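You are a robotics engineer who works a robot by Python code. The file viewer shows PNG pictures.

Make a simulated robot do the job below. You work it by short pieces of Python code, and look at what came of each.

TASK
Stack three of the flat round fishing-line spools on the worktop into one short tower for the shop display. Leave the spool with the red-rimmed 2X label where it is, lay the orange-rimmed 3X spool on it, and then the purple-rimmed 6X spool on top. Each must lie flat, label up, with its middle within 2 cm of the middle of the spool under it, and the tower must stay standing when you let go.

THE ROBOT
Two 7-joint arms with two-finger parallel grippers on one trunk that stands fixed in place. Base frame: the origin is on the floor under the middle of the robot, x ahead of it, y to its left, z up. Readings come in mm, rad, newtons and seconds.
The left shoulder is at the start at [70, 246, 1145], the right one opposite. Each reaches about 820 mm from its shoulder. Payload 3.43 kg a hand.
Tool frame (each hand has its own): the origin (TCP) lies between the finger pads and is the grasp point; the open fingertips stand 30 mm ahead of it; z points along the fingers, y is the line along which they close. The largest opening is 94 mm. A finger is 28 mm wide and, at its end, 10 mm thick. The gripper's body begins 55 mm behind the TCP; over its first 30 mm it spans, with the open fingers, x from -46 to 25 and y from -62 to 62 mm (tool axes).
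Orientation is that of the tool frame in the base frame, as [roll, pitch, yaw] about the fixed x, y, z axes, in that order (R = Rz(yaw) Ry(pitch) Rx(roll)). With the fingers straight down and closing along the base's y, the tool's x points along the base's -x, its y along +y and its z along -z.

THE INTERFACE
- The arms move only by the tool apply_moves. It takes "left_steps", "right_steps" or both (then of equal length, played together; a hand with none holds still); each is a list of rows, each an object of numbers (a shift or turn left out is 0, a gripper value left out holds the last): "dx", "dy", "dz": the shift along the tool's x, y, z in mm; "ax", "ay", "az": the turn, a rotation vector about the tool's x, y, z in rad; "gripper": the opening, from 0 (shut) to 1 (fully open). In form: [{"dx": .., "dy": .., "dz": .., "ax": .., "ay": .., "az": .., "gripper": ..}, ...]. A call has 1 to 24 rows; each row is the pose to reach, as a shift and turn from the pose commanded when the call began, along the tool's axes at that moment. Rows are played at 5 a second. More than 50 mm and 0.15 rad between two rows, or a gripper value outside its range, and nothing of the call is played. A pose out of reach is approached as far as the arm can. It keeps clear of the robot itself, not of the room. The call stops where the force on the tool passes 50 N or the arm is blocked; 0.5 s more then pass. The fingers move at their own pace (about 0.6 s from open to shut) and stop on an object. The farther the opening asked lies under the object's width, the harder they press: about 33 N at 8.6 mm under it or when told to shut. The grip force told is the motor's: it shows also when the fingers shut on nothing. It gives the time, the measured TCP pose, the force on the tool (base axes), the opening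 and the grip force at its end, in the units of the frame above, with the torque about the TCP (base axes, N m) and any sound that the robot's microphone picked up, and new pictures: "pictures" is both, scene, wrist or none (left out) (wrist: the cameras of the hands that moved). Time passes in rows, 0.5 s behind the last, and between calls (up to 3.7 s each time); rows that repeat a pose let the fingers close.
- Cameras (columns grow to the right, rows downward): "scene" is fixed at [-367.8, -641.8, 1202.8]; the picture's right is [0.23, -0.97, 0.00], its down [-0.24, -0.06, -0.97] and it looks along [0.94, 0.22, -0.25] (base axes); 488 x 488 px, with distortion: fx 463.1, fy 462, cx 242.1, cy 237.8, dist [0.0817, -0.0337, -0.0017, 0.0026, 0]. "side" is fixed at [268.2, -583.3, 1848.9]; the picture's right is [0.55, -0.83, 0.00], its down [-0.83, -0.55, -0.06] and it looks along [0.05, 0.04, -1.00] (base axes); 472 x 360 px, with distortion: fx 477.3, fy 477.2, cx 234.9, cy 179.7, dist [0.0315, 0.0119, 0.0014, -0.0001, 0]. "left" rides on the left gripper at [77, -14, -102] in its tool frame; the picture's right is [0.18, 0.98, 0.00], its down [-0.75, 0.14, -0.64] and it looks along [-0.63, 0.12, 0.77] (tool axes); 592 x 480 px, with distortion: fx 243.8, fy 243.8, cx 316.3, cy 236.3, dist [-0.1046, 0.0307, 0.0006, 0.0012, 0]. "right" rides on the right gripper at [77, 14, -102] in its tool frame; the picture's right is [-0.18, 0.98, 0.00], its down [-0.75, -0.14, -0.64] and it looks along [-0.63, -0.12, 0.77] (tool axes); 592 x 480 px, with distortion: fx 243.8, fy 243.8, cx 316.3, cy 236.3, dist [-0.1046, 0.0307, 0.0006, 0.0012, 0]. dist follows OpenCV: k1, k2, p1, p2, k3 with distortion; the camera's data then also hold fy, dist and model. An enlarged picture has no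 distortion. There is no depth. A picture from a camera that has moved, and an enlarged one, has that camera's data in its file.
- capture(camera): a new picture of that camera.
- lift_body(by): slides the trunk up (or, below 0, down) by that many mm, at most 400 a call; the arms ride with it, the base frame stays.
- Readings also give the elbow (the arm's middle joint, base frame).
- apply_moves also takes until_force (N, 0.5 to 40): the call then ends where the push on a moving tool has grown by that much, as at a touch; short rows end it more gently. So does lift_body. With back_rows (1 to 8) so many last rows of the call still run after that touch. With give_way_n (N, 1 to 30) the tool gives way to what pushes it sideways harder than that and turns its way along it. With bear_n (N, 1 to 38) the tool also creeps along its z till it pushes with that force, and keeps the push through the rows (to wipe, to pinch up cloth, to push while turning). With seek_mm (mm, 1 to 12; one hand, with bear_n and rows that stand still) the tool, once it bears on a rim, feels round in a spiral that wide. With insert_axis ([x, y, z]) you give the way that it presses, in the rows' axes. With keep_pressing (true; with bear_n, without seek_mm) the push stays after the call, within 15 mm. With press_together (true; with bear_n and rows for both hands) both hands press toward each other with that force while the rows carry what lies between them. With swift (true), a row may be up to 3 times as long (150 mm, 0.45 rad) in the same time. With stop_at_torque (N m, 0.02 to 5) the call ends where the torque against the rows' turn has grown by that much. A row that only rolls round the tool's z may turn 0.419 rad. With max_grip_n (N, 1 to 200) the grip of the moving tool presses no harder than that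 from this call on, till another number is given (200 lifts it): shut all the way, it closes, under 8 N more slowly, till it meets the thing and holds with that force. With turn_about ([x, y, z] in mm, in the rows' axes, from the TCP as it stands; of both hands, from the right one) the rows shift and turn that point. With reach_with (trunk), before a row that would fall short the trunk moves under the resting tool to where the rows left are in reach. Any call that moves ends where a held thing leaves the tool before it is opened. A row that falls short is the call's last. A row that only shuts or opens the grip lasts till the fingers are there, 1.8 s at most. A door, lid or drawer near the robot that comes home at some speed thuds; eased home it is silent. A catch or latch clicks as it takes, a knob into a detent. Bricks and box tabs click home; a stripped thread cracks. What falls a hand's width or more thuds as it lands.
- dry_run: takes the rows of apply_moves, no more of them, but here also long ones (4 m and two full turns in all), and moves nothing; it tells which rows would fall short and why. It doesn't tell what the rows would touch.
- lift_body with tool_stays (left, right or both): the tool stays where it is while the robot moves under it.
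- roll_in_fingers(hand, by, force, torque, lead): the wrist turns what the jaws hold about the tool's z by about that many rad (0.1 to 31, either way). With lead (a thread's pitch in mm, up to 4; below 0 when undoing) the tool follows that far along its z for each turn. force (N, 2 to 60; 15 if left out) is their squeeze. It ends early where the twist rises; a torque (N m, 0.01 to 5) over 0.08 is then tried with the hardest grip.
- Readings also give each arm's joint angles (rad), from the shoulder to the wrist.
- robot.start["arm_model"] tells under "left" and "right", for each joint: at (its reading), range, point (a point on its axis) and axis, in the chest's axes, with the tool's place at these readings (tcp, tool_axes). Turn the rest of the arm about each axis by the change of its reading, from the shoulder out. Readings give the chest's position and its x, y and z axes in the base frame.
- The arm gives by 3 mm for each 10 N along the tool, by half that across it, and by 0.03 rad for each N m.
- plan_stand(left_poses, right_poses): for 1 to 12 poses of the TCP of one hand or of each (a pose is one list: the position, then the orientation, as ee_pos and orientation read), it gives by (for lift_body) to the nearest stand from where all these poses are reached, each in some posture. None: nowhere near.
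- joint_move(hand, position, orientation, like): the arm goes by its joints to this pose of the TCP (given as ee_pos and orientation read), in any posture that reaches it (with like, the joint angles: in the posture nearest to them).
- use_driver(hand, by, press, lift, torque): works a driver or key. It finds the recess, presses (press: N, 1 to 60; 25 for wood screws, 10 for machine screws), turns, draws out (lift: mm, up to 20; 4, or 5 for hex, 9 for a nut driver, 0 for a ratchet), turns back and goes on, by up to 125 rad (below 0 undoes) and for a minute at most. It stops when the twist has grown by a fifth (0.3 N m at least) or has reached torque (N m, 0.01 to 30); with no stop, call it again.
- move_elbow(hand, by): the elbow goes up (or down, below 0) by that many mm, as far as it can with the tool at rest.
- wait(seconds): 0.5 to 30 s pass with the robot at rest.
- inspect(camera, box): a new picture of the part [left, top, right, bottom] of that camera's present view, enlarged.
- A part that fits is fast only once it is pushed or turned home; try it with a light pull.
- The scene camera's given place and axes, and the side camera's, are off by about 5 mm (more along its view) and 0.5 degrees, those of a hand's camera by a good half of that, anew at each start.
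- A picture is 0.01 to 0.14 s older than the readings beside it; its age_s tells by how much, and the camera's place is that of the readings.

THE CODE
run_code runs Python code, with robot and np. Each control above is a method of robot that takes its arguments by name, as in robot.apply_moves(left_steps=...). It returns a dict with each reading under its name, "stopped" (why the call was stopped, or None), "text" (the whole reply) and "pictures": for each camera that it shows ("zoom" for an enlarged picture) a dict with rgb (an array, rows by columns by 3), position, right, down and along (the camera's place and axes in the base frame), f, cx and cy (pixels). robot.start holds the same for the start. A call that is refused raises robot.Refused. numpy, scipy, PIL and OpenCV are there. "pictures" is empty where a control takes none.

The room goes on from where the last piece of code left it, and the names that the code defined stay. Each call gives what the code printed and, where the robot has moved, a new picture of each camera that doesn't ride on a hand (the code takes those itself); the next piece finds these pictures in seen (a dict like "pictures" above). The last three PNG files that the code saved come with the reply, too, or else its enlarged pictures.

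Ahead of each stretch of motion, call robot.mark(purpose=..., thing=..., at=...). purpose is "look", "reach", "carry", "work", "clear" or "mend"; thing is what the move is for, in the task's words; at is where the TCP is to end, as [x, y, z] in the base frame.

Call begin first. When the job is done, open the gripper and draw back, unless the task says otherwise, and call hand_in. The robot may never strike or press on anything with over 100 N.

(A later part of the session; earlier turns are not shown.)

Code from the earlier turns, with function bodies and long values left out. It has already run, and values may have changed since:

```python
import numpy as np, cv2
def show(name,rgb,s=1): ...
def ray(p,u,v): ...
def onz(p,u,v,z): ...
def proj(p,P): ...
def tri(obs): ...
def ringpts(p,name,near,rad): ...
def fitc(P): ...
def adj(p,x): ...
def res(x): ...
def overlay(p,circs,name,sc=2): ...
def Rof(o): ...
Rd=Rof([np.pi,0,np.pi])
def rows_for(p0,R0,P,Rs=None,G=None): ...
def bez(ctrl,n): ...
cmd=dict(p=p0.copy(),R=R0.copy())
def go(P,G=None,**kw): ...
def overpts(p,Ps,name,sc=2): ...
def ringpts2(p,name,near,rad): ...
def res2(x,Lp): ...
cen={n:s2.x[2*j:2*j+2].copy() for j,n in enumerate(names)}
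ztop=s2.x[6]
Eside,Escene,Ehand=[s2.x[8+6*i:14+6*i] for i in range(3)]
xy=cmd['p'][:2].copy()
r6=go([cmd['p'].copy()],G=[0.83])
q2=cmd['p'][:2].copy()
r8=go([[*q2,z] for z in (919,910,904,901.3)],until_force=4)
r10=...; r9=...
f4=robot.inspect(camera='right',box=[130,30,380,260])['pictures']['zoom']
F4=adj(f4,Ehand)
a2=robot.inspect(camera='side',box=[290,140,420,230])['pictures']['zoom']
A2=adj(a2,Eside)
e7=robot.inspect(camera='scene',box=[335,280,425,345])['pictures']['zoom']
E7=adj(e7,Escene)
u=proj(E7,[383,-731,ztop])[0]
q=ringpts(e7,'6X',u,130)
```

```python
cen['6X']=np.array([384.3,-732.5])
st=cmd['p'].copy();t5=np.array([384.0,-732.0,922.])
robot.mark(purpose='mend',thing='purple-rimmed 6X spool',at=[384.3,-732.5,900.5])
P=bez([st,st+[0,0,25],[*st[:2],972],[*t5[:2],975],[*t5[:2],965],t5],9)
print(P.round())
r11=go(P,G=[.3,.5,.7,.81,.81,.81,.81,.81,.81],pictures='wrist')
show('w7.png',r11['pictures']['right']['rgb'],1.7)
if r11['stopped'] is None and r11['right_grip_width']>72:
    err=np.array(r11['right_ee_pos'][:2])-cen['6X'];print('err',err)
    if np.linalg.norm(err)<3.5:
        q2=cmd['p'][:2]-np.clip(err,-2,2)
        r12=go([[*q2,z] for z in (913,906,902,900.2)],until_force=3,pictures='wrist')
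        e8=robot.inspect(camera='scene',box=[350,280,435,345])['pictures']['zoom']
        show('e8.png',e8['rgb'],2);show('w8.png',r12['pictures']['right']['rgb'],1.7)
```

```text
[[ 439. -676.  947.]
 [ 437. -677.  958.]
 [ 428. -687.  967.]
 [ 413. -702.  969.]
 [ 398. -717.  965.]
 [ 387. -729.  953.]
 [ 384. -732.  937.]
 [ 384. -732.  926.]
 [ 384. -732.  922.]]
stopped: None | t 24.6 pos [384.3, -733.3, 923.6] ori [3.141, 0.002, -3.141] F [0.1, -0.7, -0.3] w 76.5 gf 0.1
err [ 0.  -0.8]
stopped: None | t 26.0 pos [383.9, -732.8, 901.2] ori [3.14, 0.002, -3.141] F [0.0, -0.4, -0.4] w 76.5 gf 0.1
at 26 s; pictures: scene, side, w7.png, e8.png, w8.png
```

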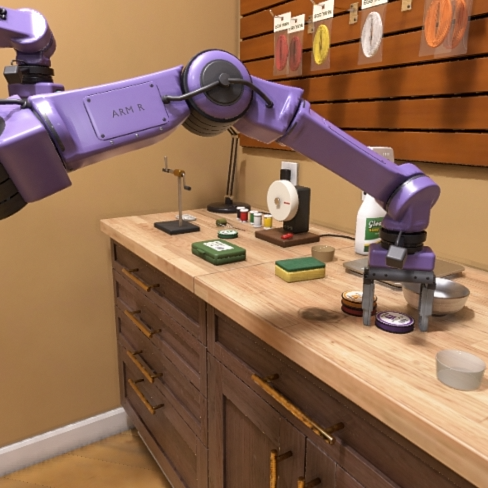

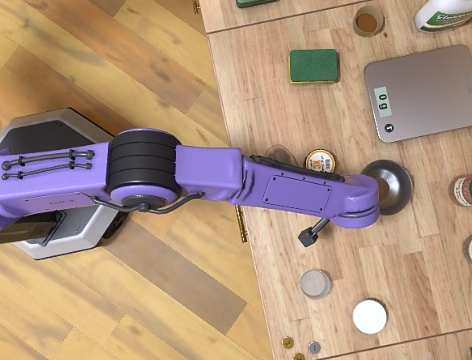

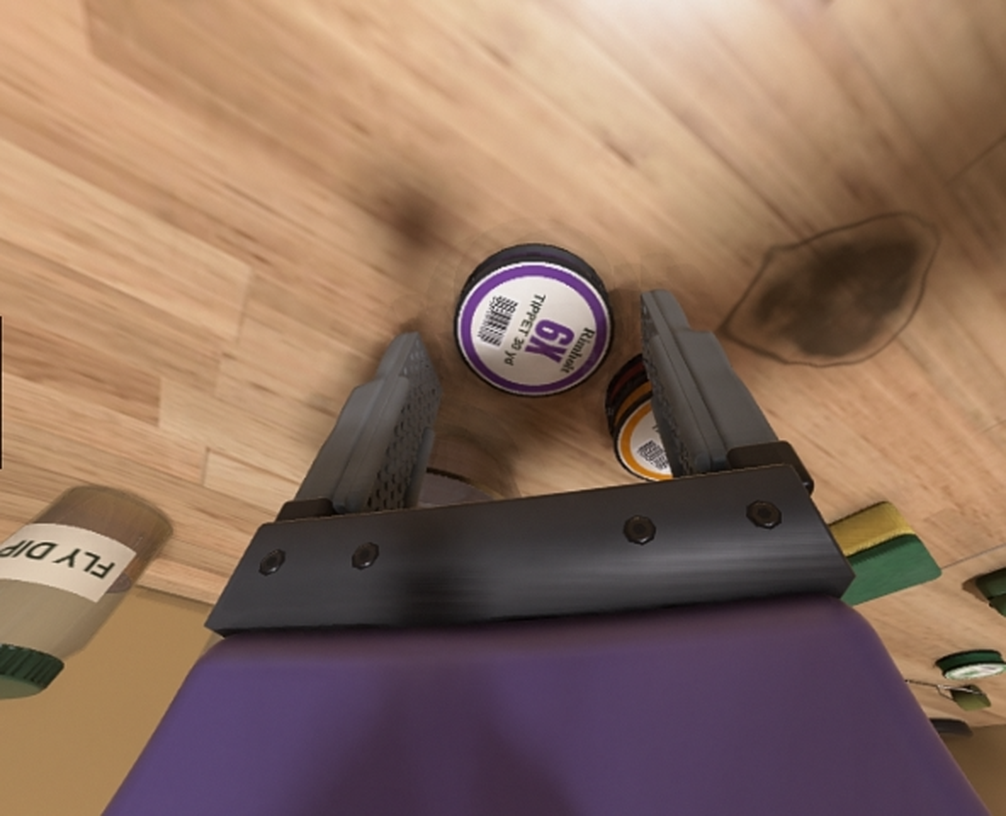

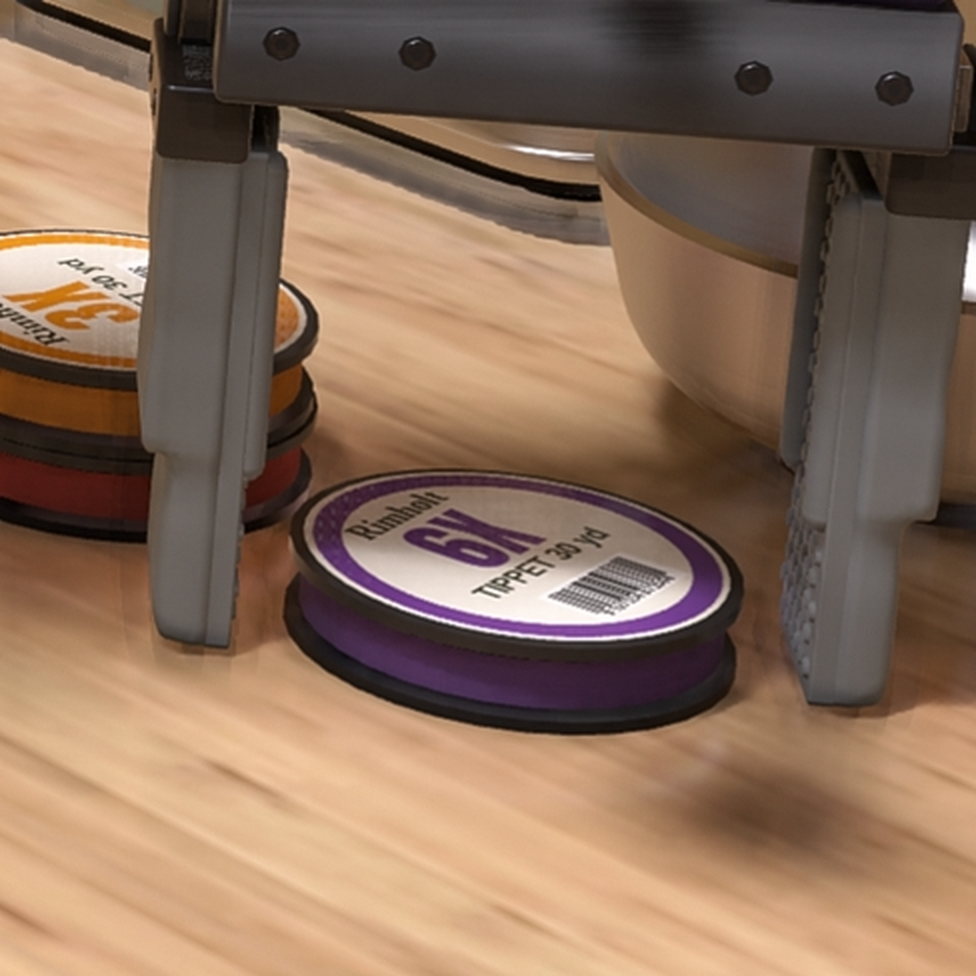

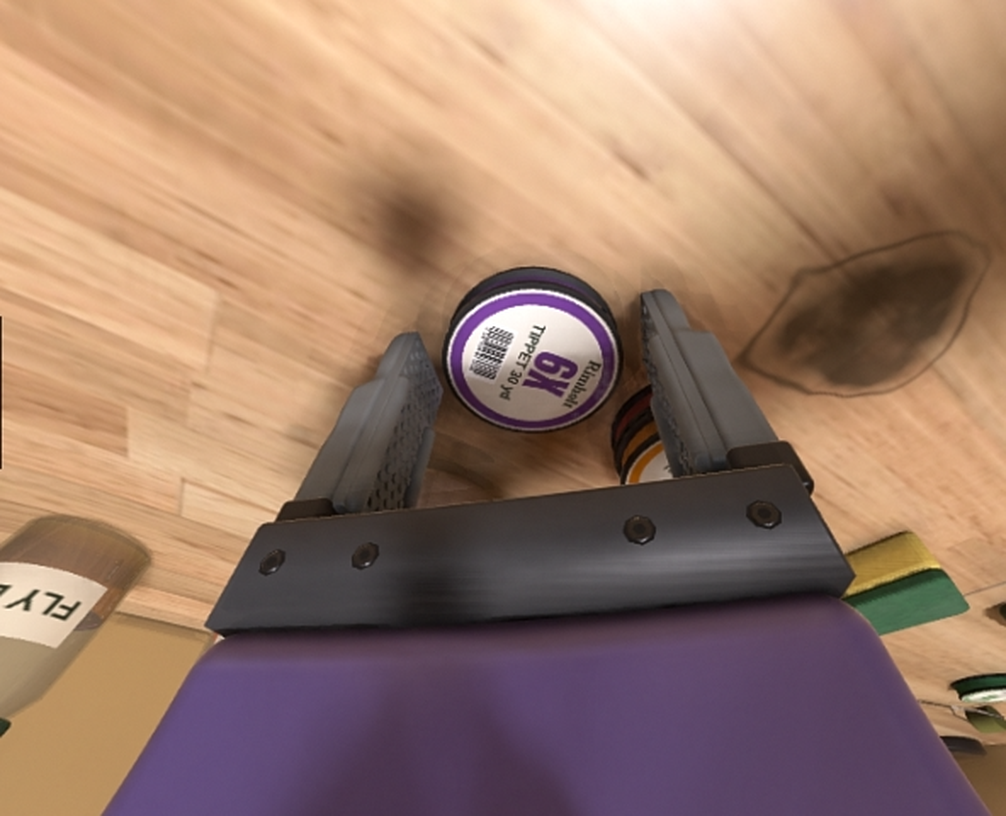

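```python
robot.mark(purpose='mend',thing='purple-rimmed 6X spool',at=[384.0,-732.5,900.4])
r13=go([cmd['p']+[0,0,-0.8]],G=[0.0],max_grip_n=28)
if 55<r13['right_grip_width']<66 and r13['right_grasp_force']>15:
    robot.mark(purpose='carry',thing='purple-rimmed 6X spool onto the orange-rimmed 3X spool',at=[float(xy[0]),float(xy[1]),927.5])
    st=cmd['p'].copy()
    r14=go([st+[0,0,z] for z in (3,9,16,22,25)],pictures='wrist')
    e9=robot.inspect(camera='scene',box=[350,270,435,345])['pictures']['zoom']
    show('e9.png',e9['rgb'],2);show('w9.png',r14['pictures']['right']['rgb'],1.7)
```

```text
stopped: None | t 27.0 pos [384.0, -732.7, 900.9] ori [3.14, 0.002, -3.141] F [0.1, 0.1, 0.4] w 59.6 gf 25.7
stopped: None | t 28.4 pos [382.5, -732.7, 924.3] ori [3.14, 0.002, -3.141] F [-0.2, -0.2, 0.2] w 59.6 gf 26.5
at 28 s; pictures: scene, side, e9.png, w9.png
```

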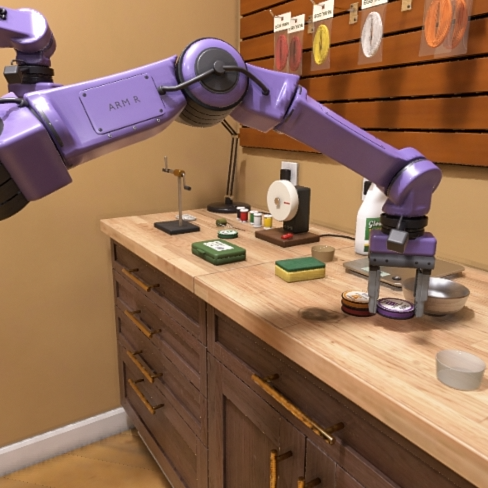

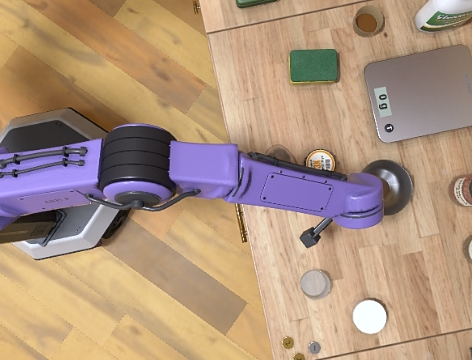

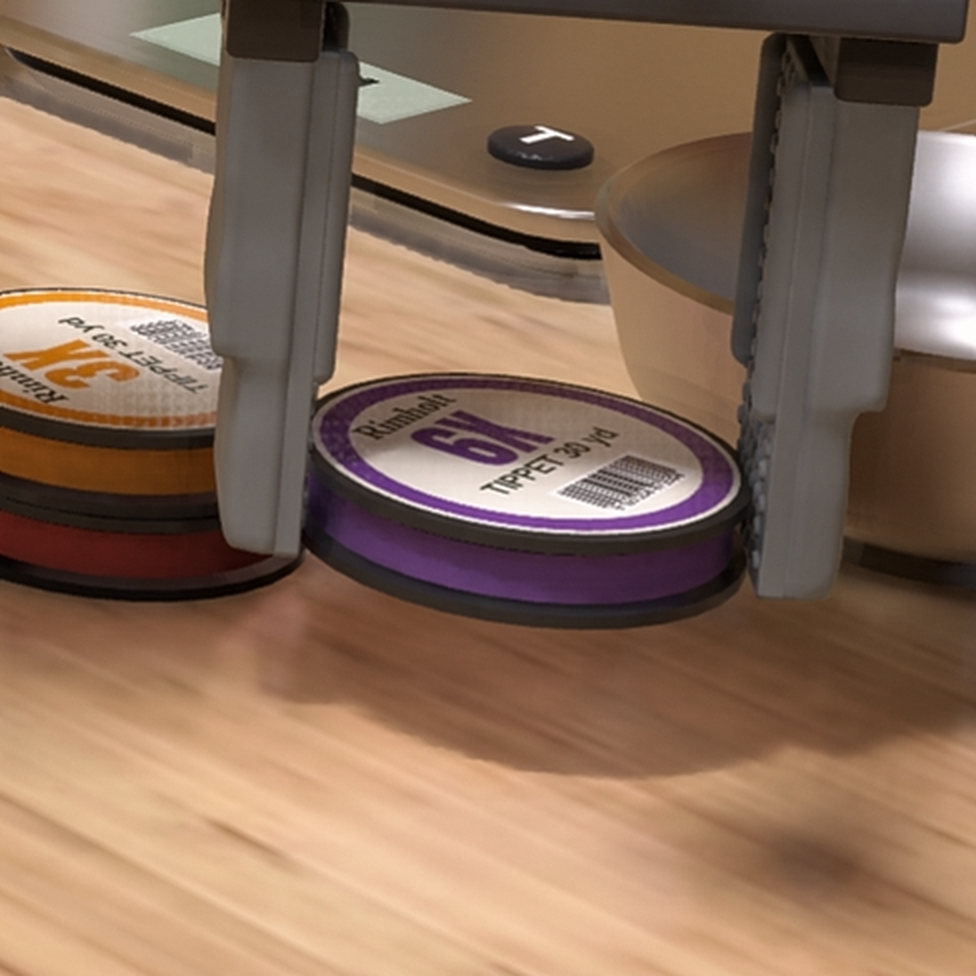

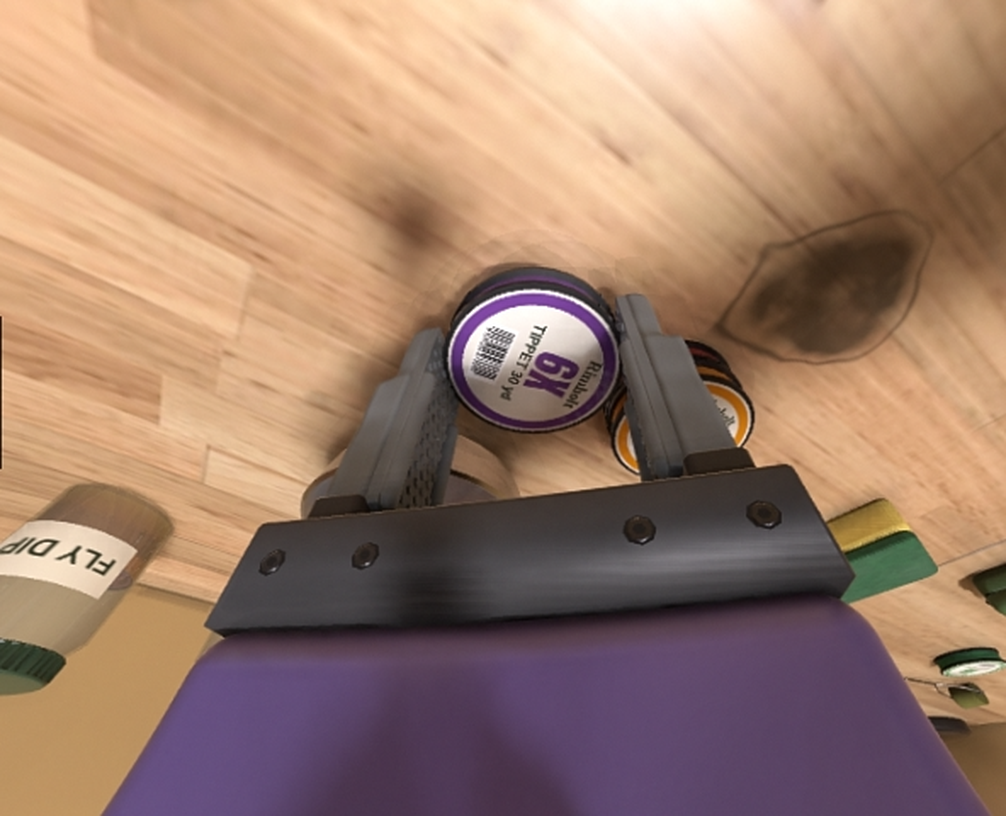

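```python
st=cmd['p'].copy();t6=np.array([437.3,-676.6,938.])
P=bez([st,st+[0,0,22],[*st[:2],958],[*t6[:2],956],[*t6[:2],952],t6],10)
print(P.round())
r15=go(P,pictures='wrist')
e10=robot.inspect(camera='scene',box=[315,250,405,330])['pictures']['zoom']
f5=robot.inspect(camera='right',box=[240,115,390,265])['pictures']['zoom']
zh=ztop+r15['right_ee_pos'][2]-r13['right_ee_pos'][2]
overlay(adj(f5,Ehand),[(*cen['2X'],ztop+13.5,27.5,(0,255,0)),(*cen['2X'],zh,27.5,(0,255,255))],'of5.png')
overlay(adj(e10,Escene),[(*cen['2X'],ztop+13.5,27.5,(0,255,0)),(*cen['2X'],zh,27.5,(0,255,255))],'oe10.png')
```

```text
[[ 384. -731.  927.]
 [ 384. -731.  934.]
 [ 388. -727.  944.]
 [ 397. -718.  950.]
 [ 408. -707.  953.]
 [ 419. -696.  953.]
 [ 428. -686.  952.]
 [ 436. -678.  947.]
 [ 437. -677.  940.]
 [ 437. -677.  938.]]
stopped: None | t 30.8 pos [437.8, -677.2, 938.5] ori [3.14, 0.002, -3.141] F [-0.1, 0.0, 0.3] w 59.6 gf 25.7
at 31 s; pictures: scene, side, of5.png, oe10.png
```

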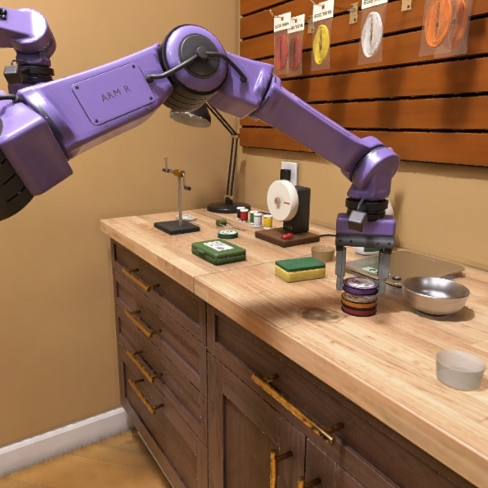

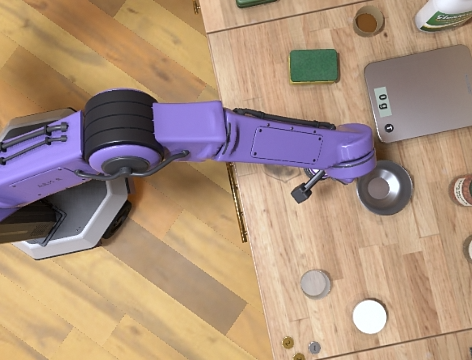

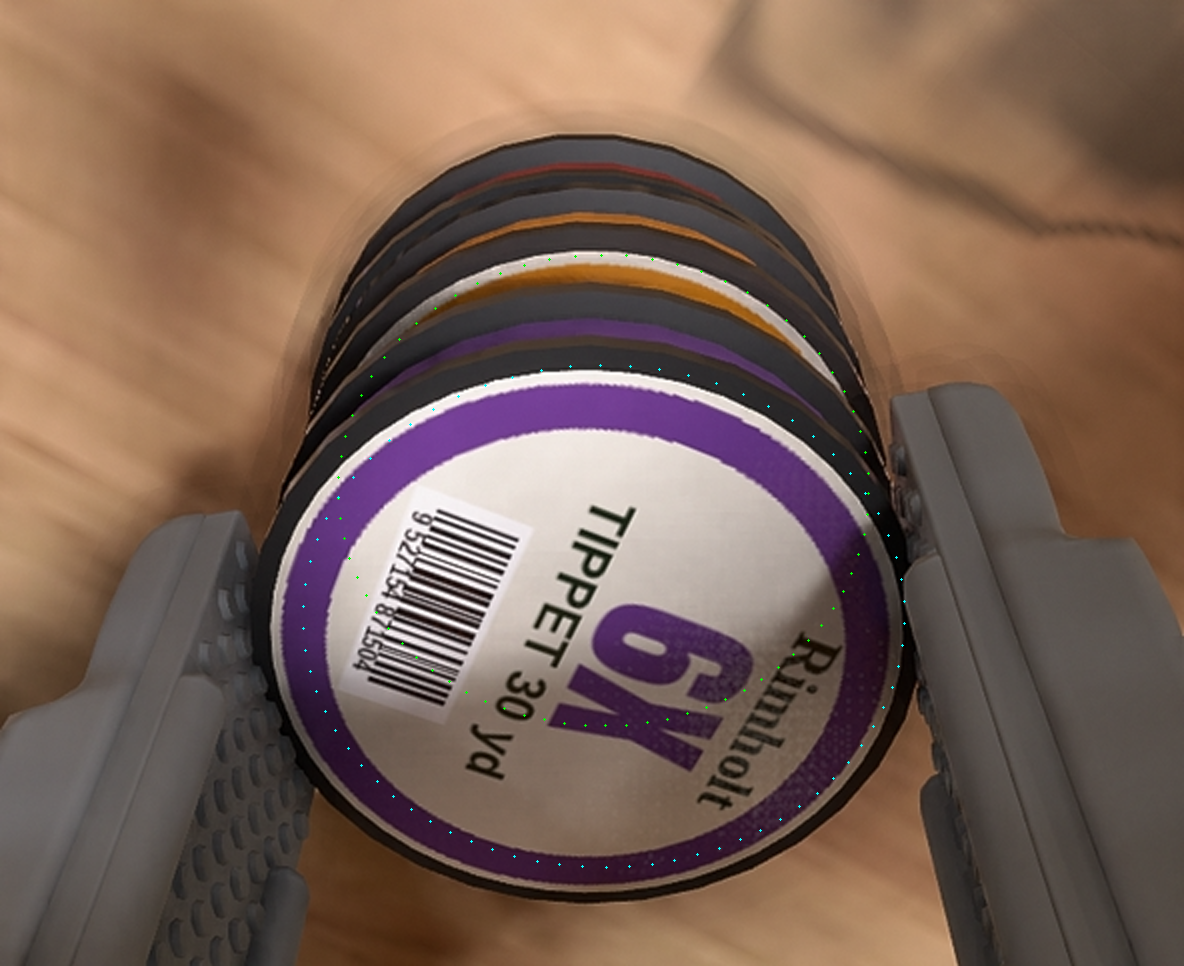

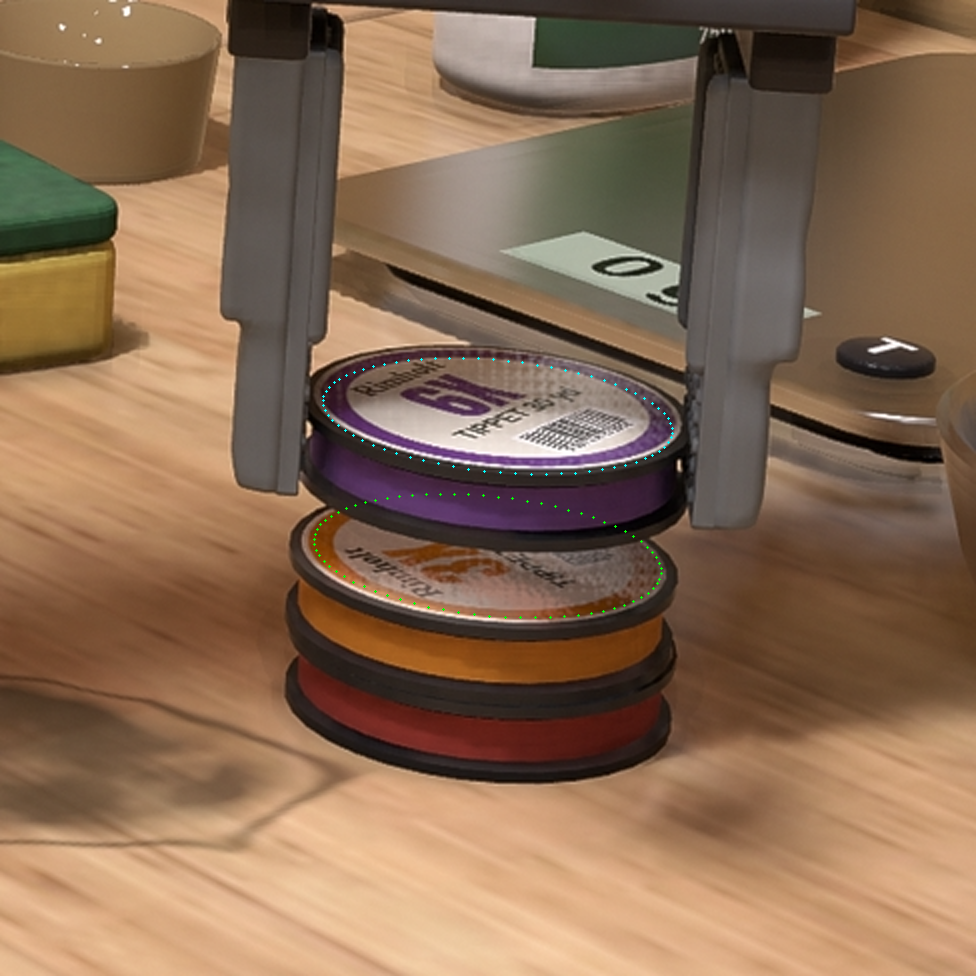

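```python
robot.mark(purpose='carry',thing='purple-rimmed 6X spool onto the orange-rimmed 3X spool',at=[437.,-677.,927.5])
xy2=np.array([436.5,-676.3])
r16=go([[*xy2,z] for z in (933.5,930.5,928.7,927.3,926.1,925.1,924.3)],until_force=2.5)
e11=robot.inspect(camera='scene',box=[315,250,405,330])['pictures']['zoom']
show('e11.png',e11['rgb'],2)
```

```text
stopped: None | t 32.4 pos [437.4, -676.4, 925.9] ori [3.141, 0.002, -3.141] F [0.5, 0.1, 1.6] w 59.6 gf 25.6
at 32 s; pictures: scene, side, e11.png
```

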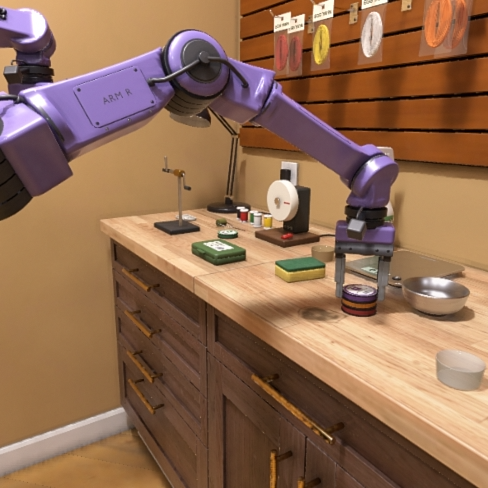

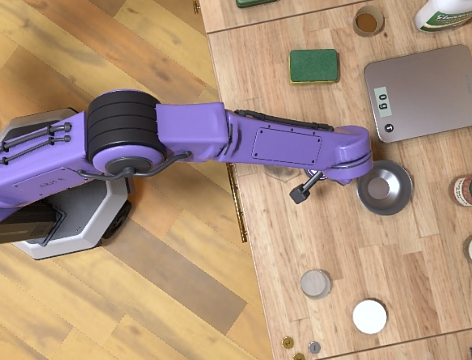

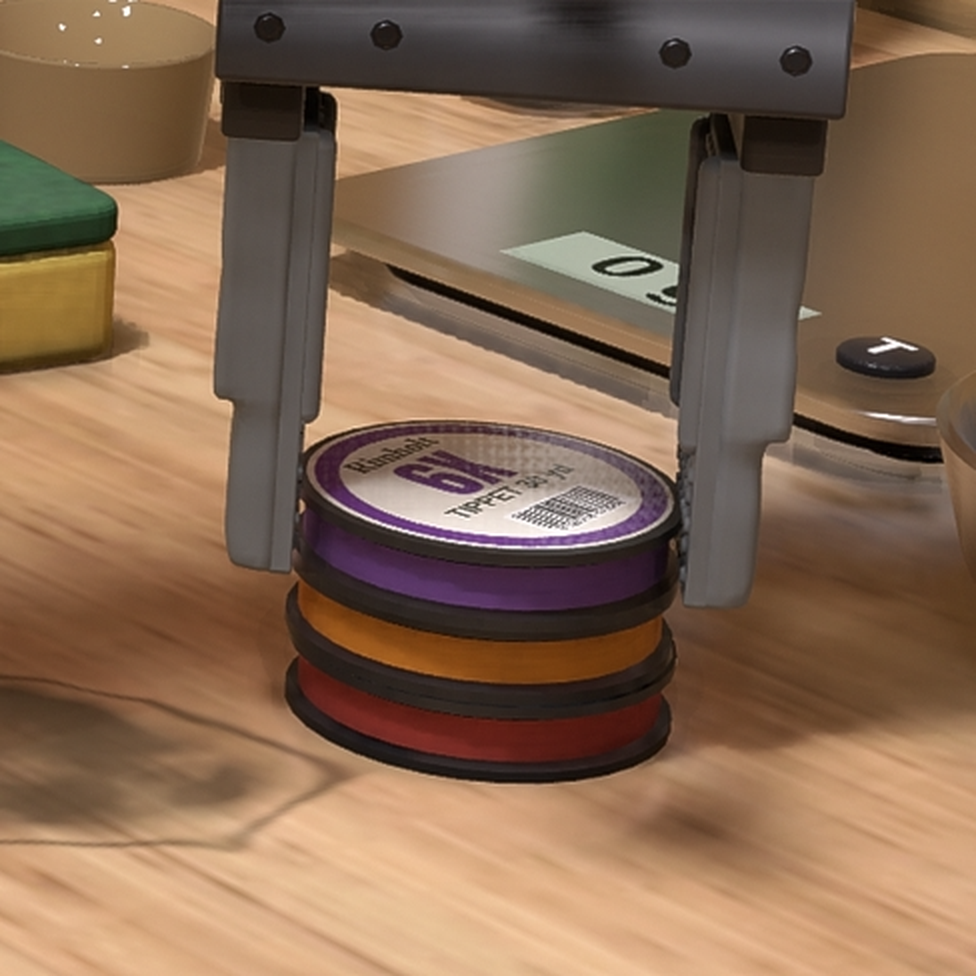

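```python
end=np.array([380.,-570.,1080.])
robot.mark(purpose='clear',thing='tower of spools',at=[float(v) for v in end])
r17=go([cmd['p'].copy()],G=[0.85])
if r17['right_grip_width']>72:
    st=cmd['p'].copy()
    P=bez([st,st+[0,0,60],st+[0,0,120],end],10)
    r18=go(P,G=[.85,.85,.85,.9,.95,1,1,1,1,1],pictures='wrist')
    e12=robot.inspect(camera='scene',box=[315,255,405,335])['pictures']['zoom']
    a3=robot.inspect(camera='side',box=[275,125,375,205])['pictures']['zoom']
    f6=robot.inspect(camera='right',box=[130,90,330,260])['pictures']['zoom']
    for nm,p,E in (('side',a3,Eside),('scene',e12,Escene),('hand',f6,Ehand)):
        try:
            Pp=adj(p,E);u=proj(Pp,[*cen['2X'],ztop+26])[0]
            q=ringpts(p,'6X',u,130);print(nm,'6X top',fitc(onz(Pp,q[:,0],q[:,1],ztop+26)),'2X at',cen['2X'])
        except Exception as ex: print(nm,ex)
    show('e12.png',e12['rgb'],2);show('a3.png',a3['rgb'],2);show('f6.png',f6['rgb'],1.6)
```

```text
stopped: None | t 33.0 pos [437.5, -676.5, 925.5] ori [3.141, 0.002, -3.141] F [0.9, -0.3, -0.9] w 79.6 gf 0.1
stopped: None | t 35.4 pos [378.6, -571.7, 1081.1] ori [-3.14, 0.003, 3.14] F [0.0, -0.1, 1.6] w 94.0 gf 0.1
side 6X top (array([ 435.99613167, -676.42395368]), np.float64(27.102672970634654), np.float64(0.1726136748904338)) 2X at [ 437.22880785 -676.6668013 ]
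scene 6X top (array([ 435.62380035, -677.4461735 ]), np.float64(25.81172991485581), np.float64(0.3079820114121335)) 2X at [ 437.22880785 -676.6668013 ]
hand 6X top (array([ 434.27247572, -678.87315192]), np.float64(24.201747633231076), np.float64(0.49226293491404177)) 2X at [ 437.22880785 -676.6668013 ]
at 35 s; pictures: scene, side, e12.png, a3.png, f6.png
```

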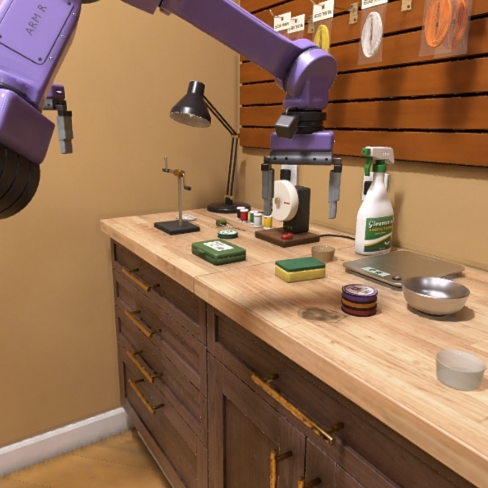

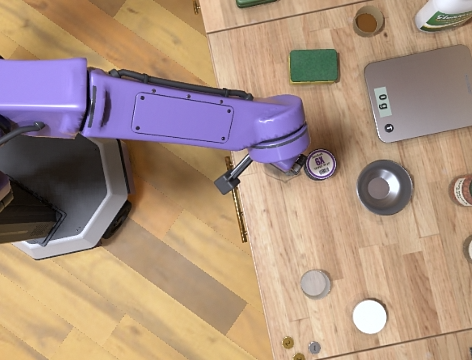

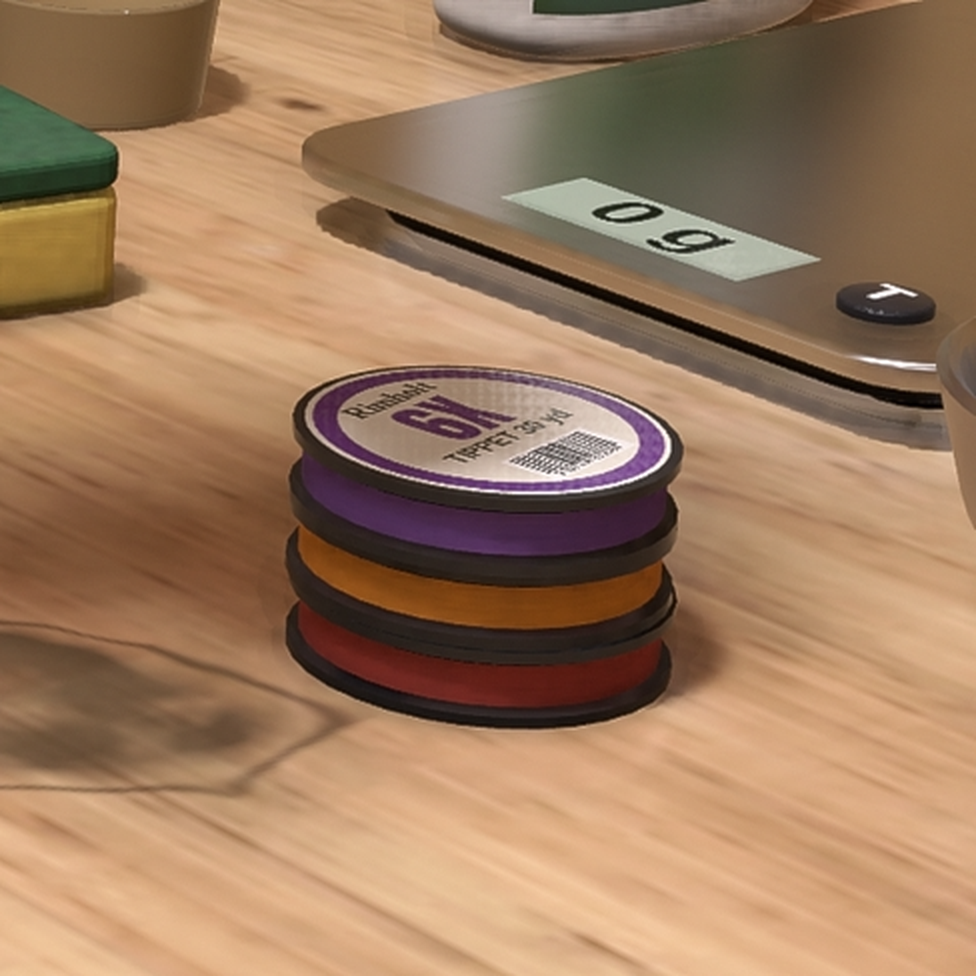

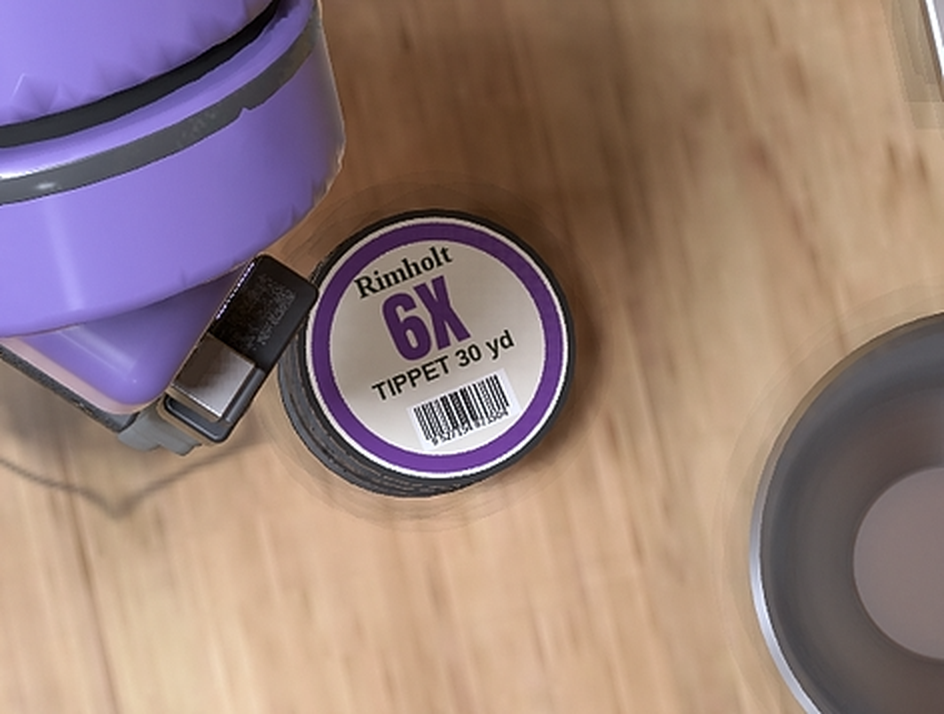

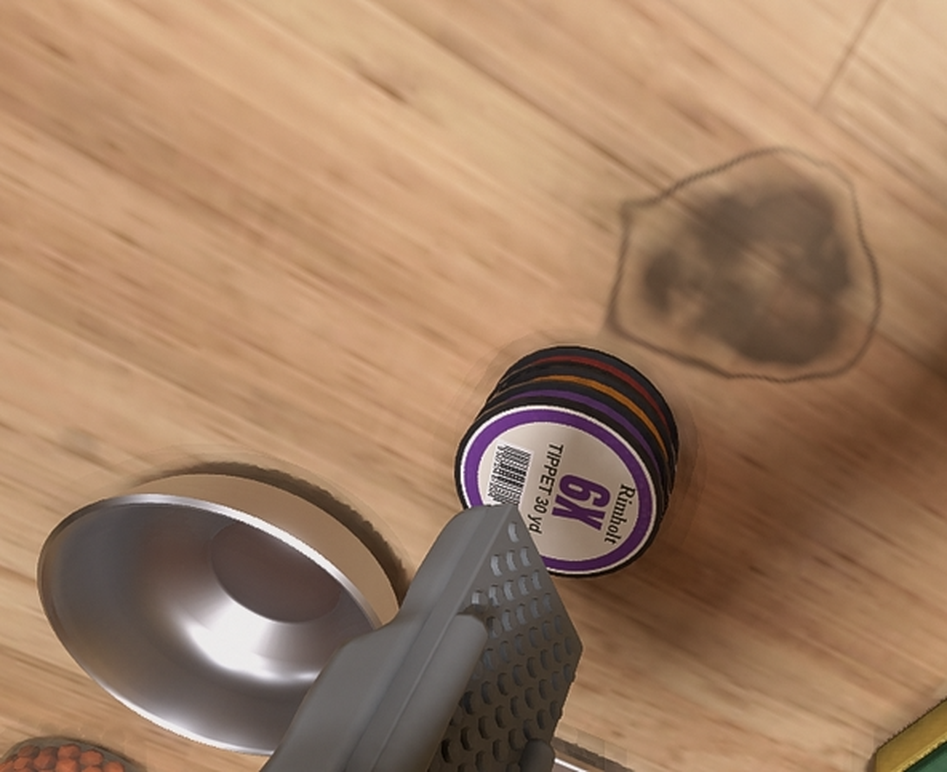

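Request:
hand_in()

```text
Handed in.
```

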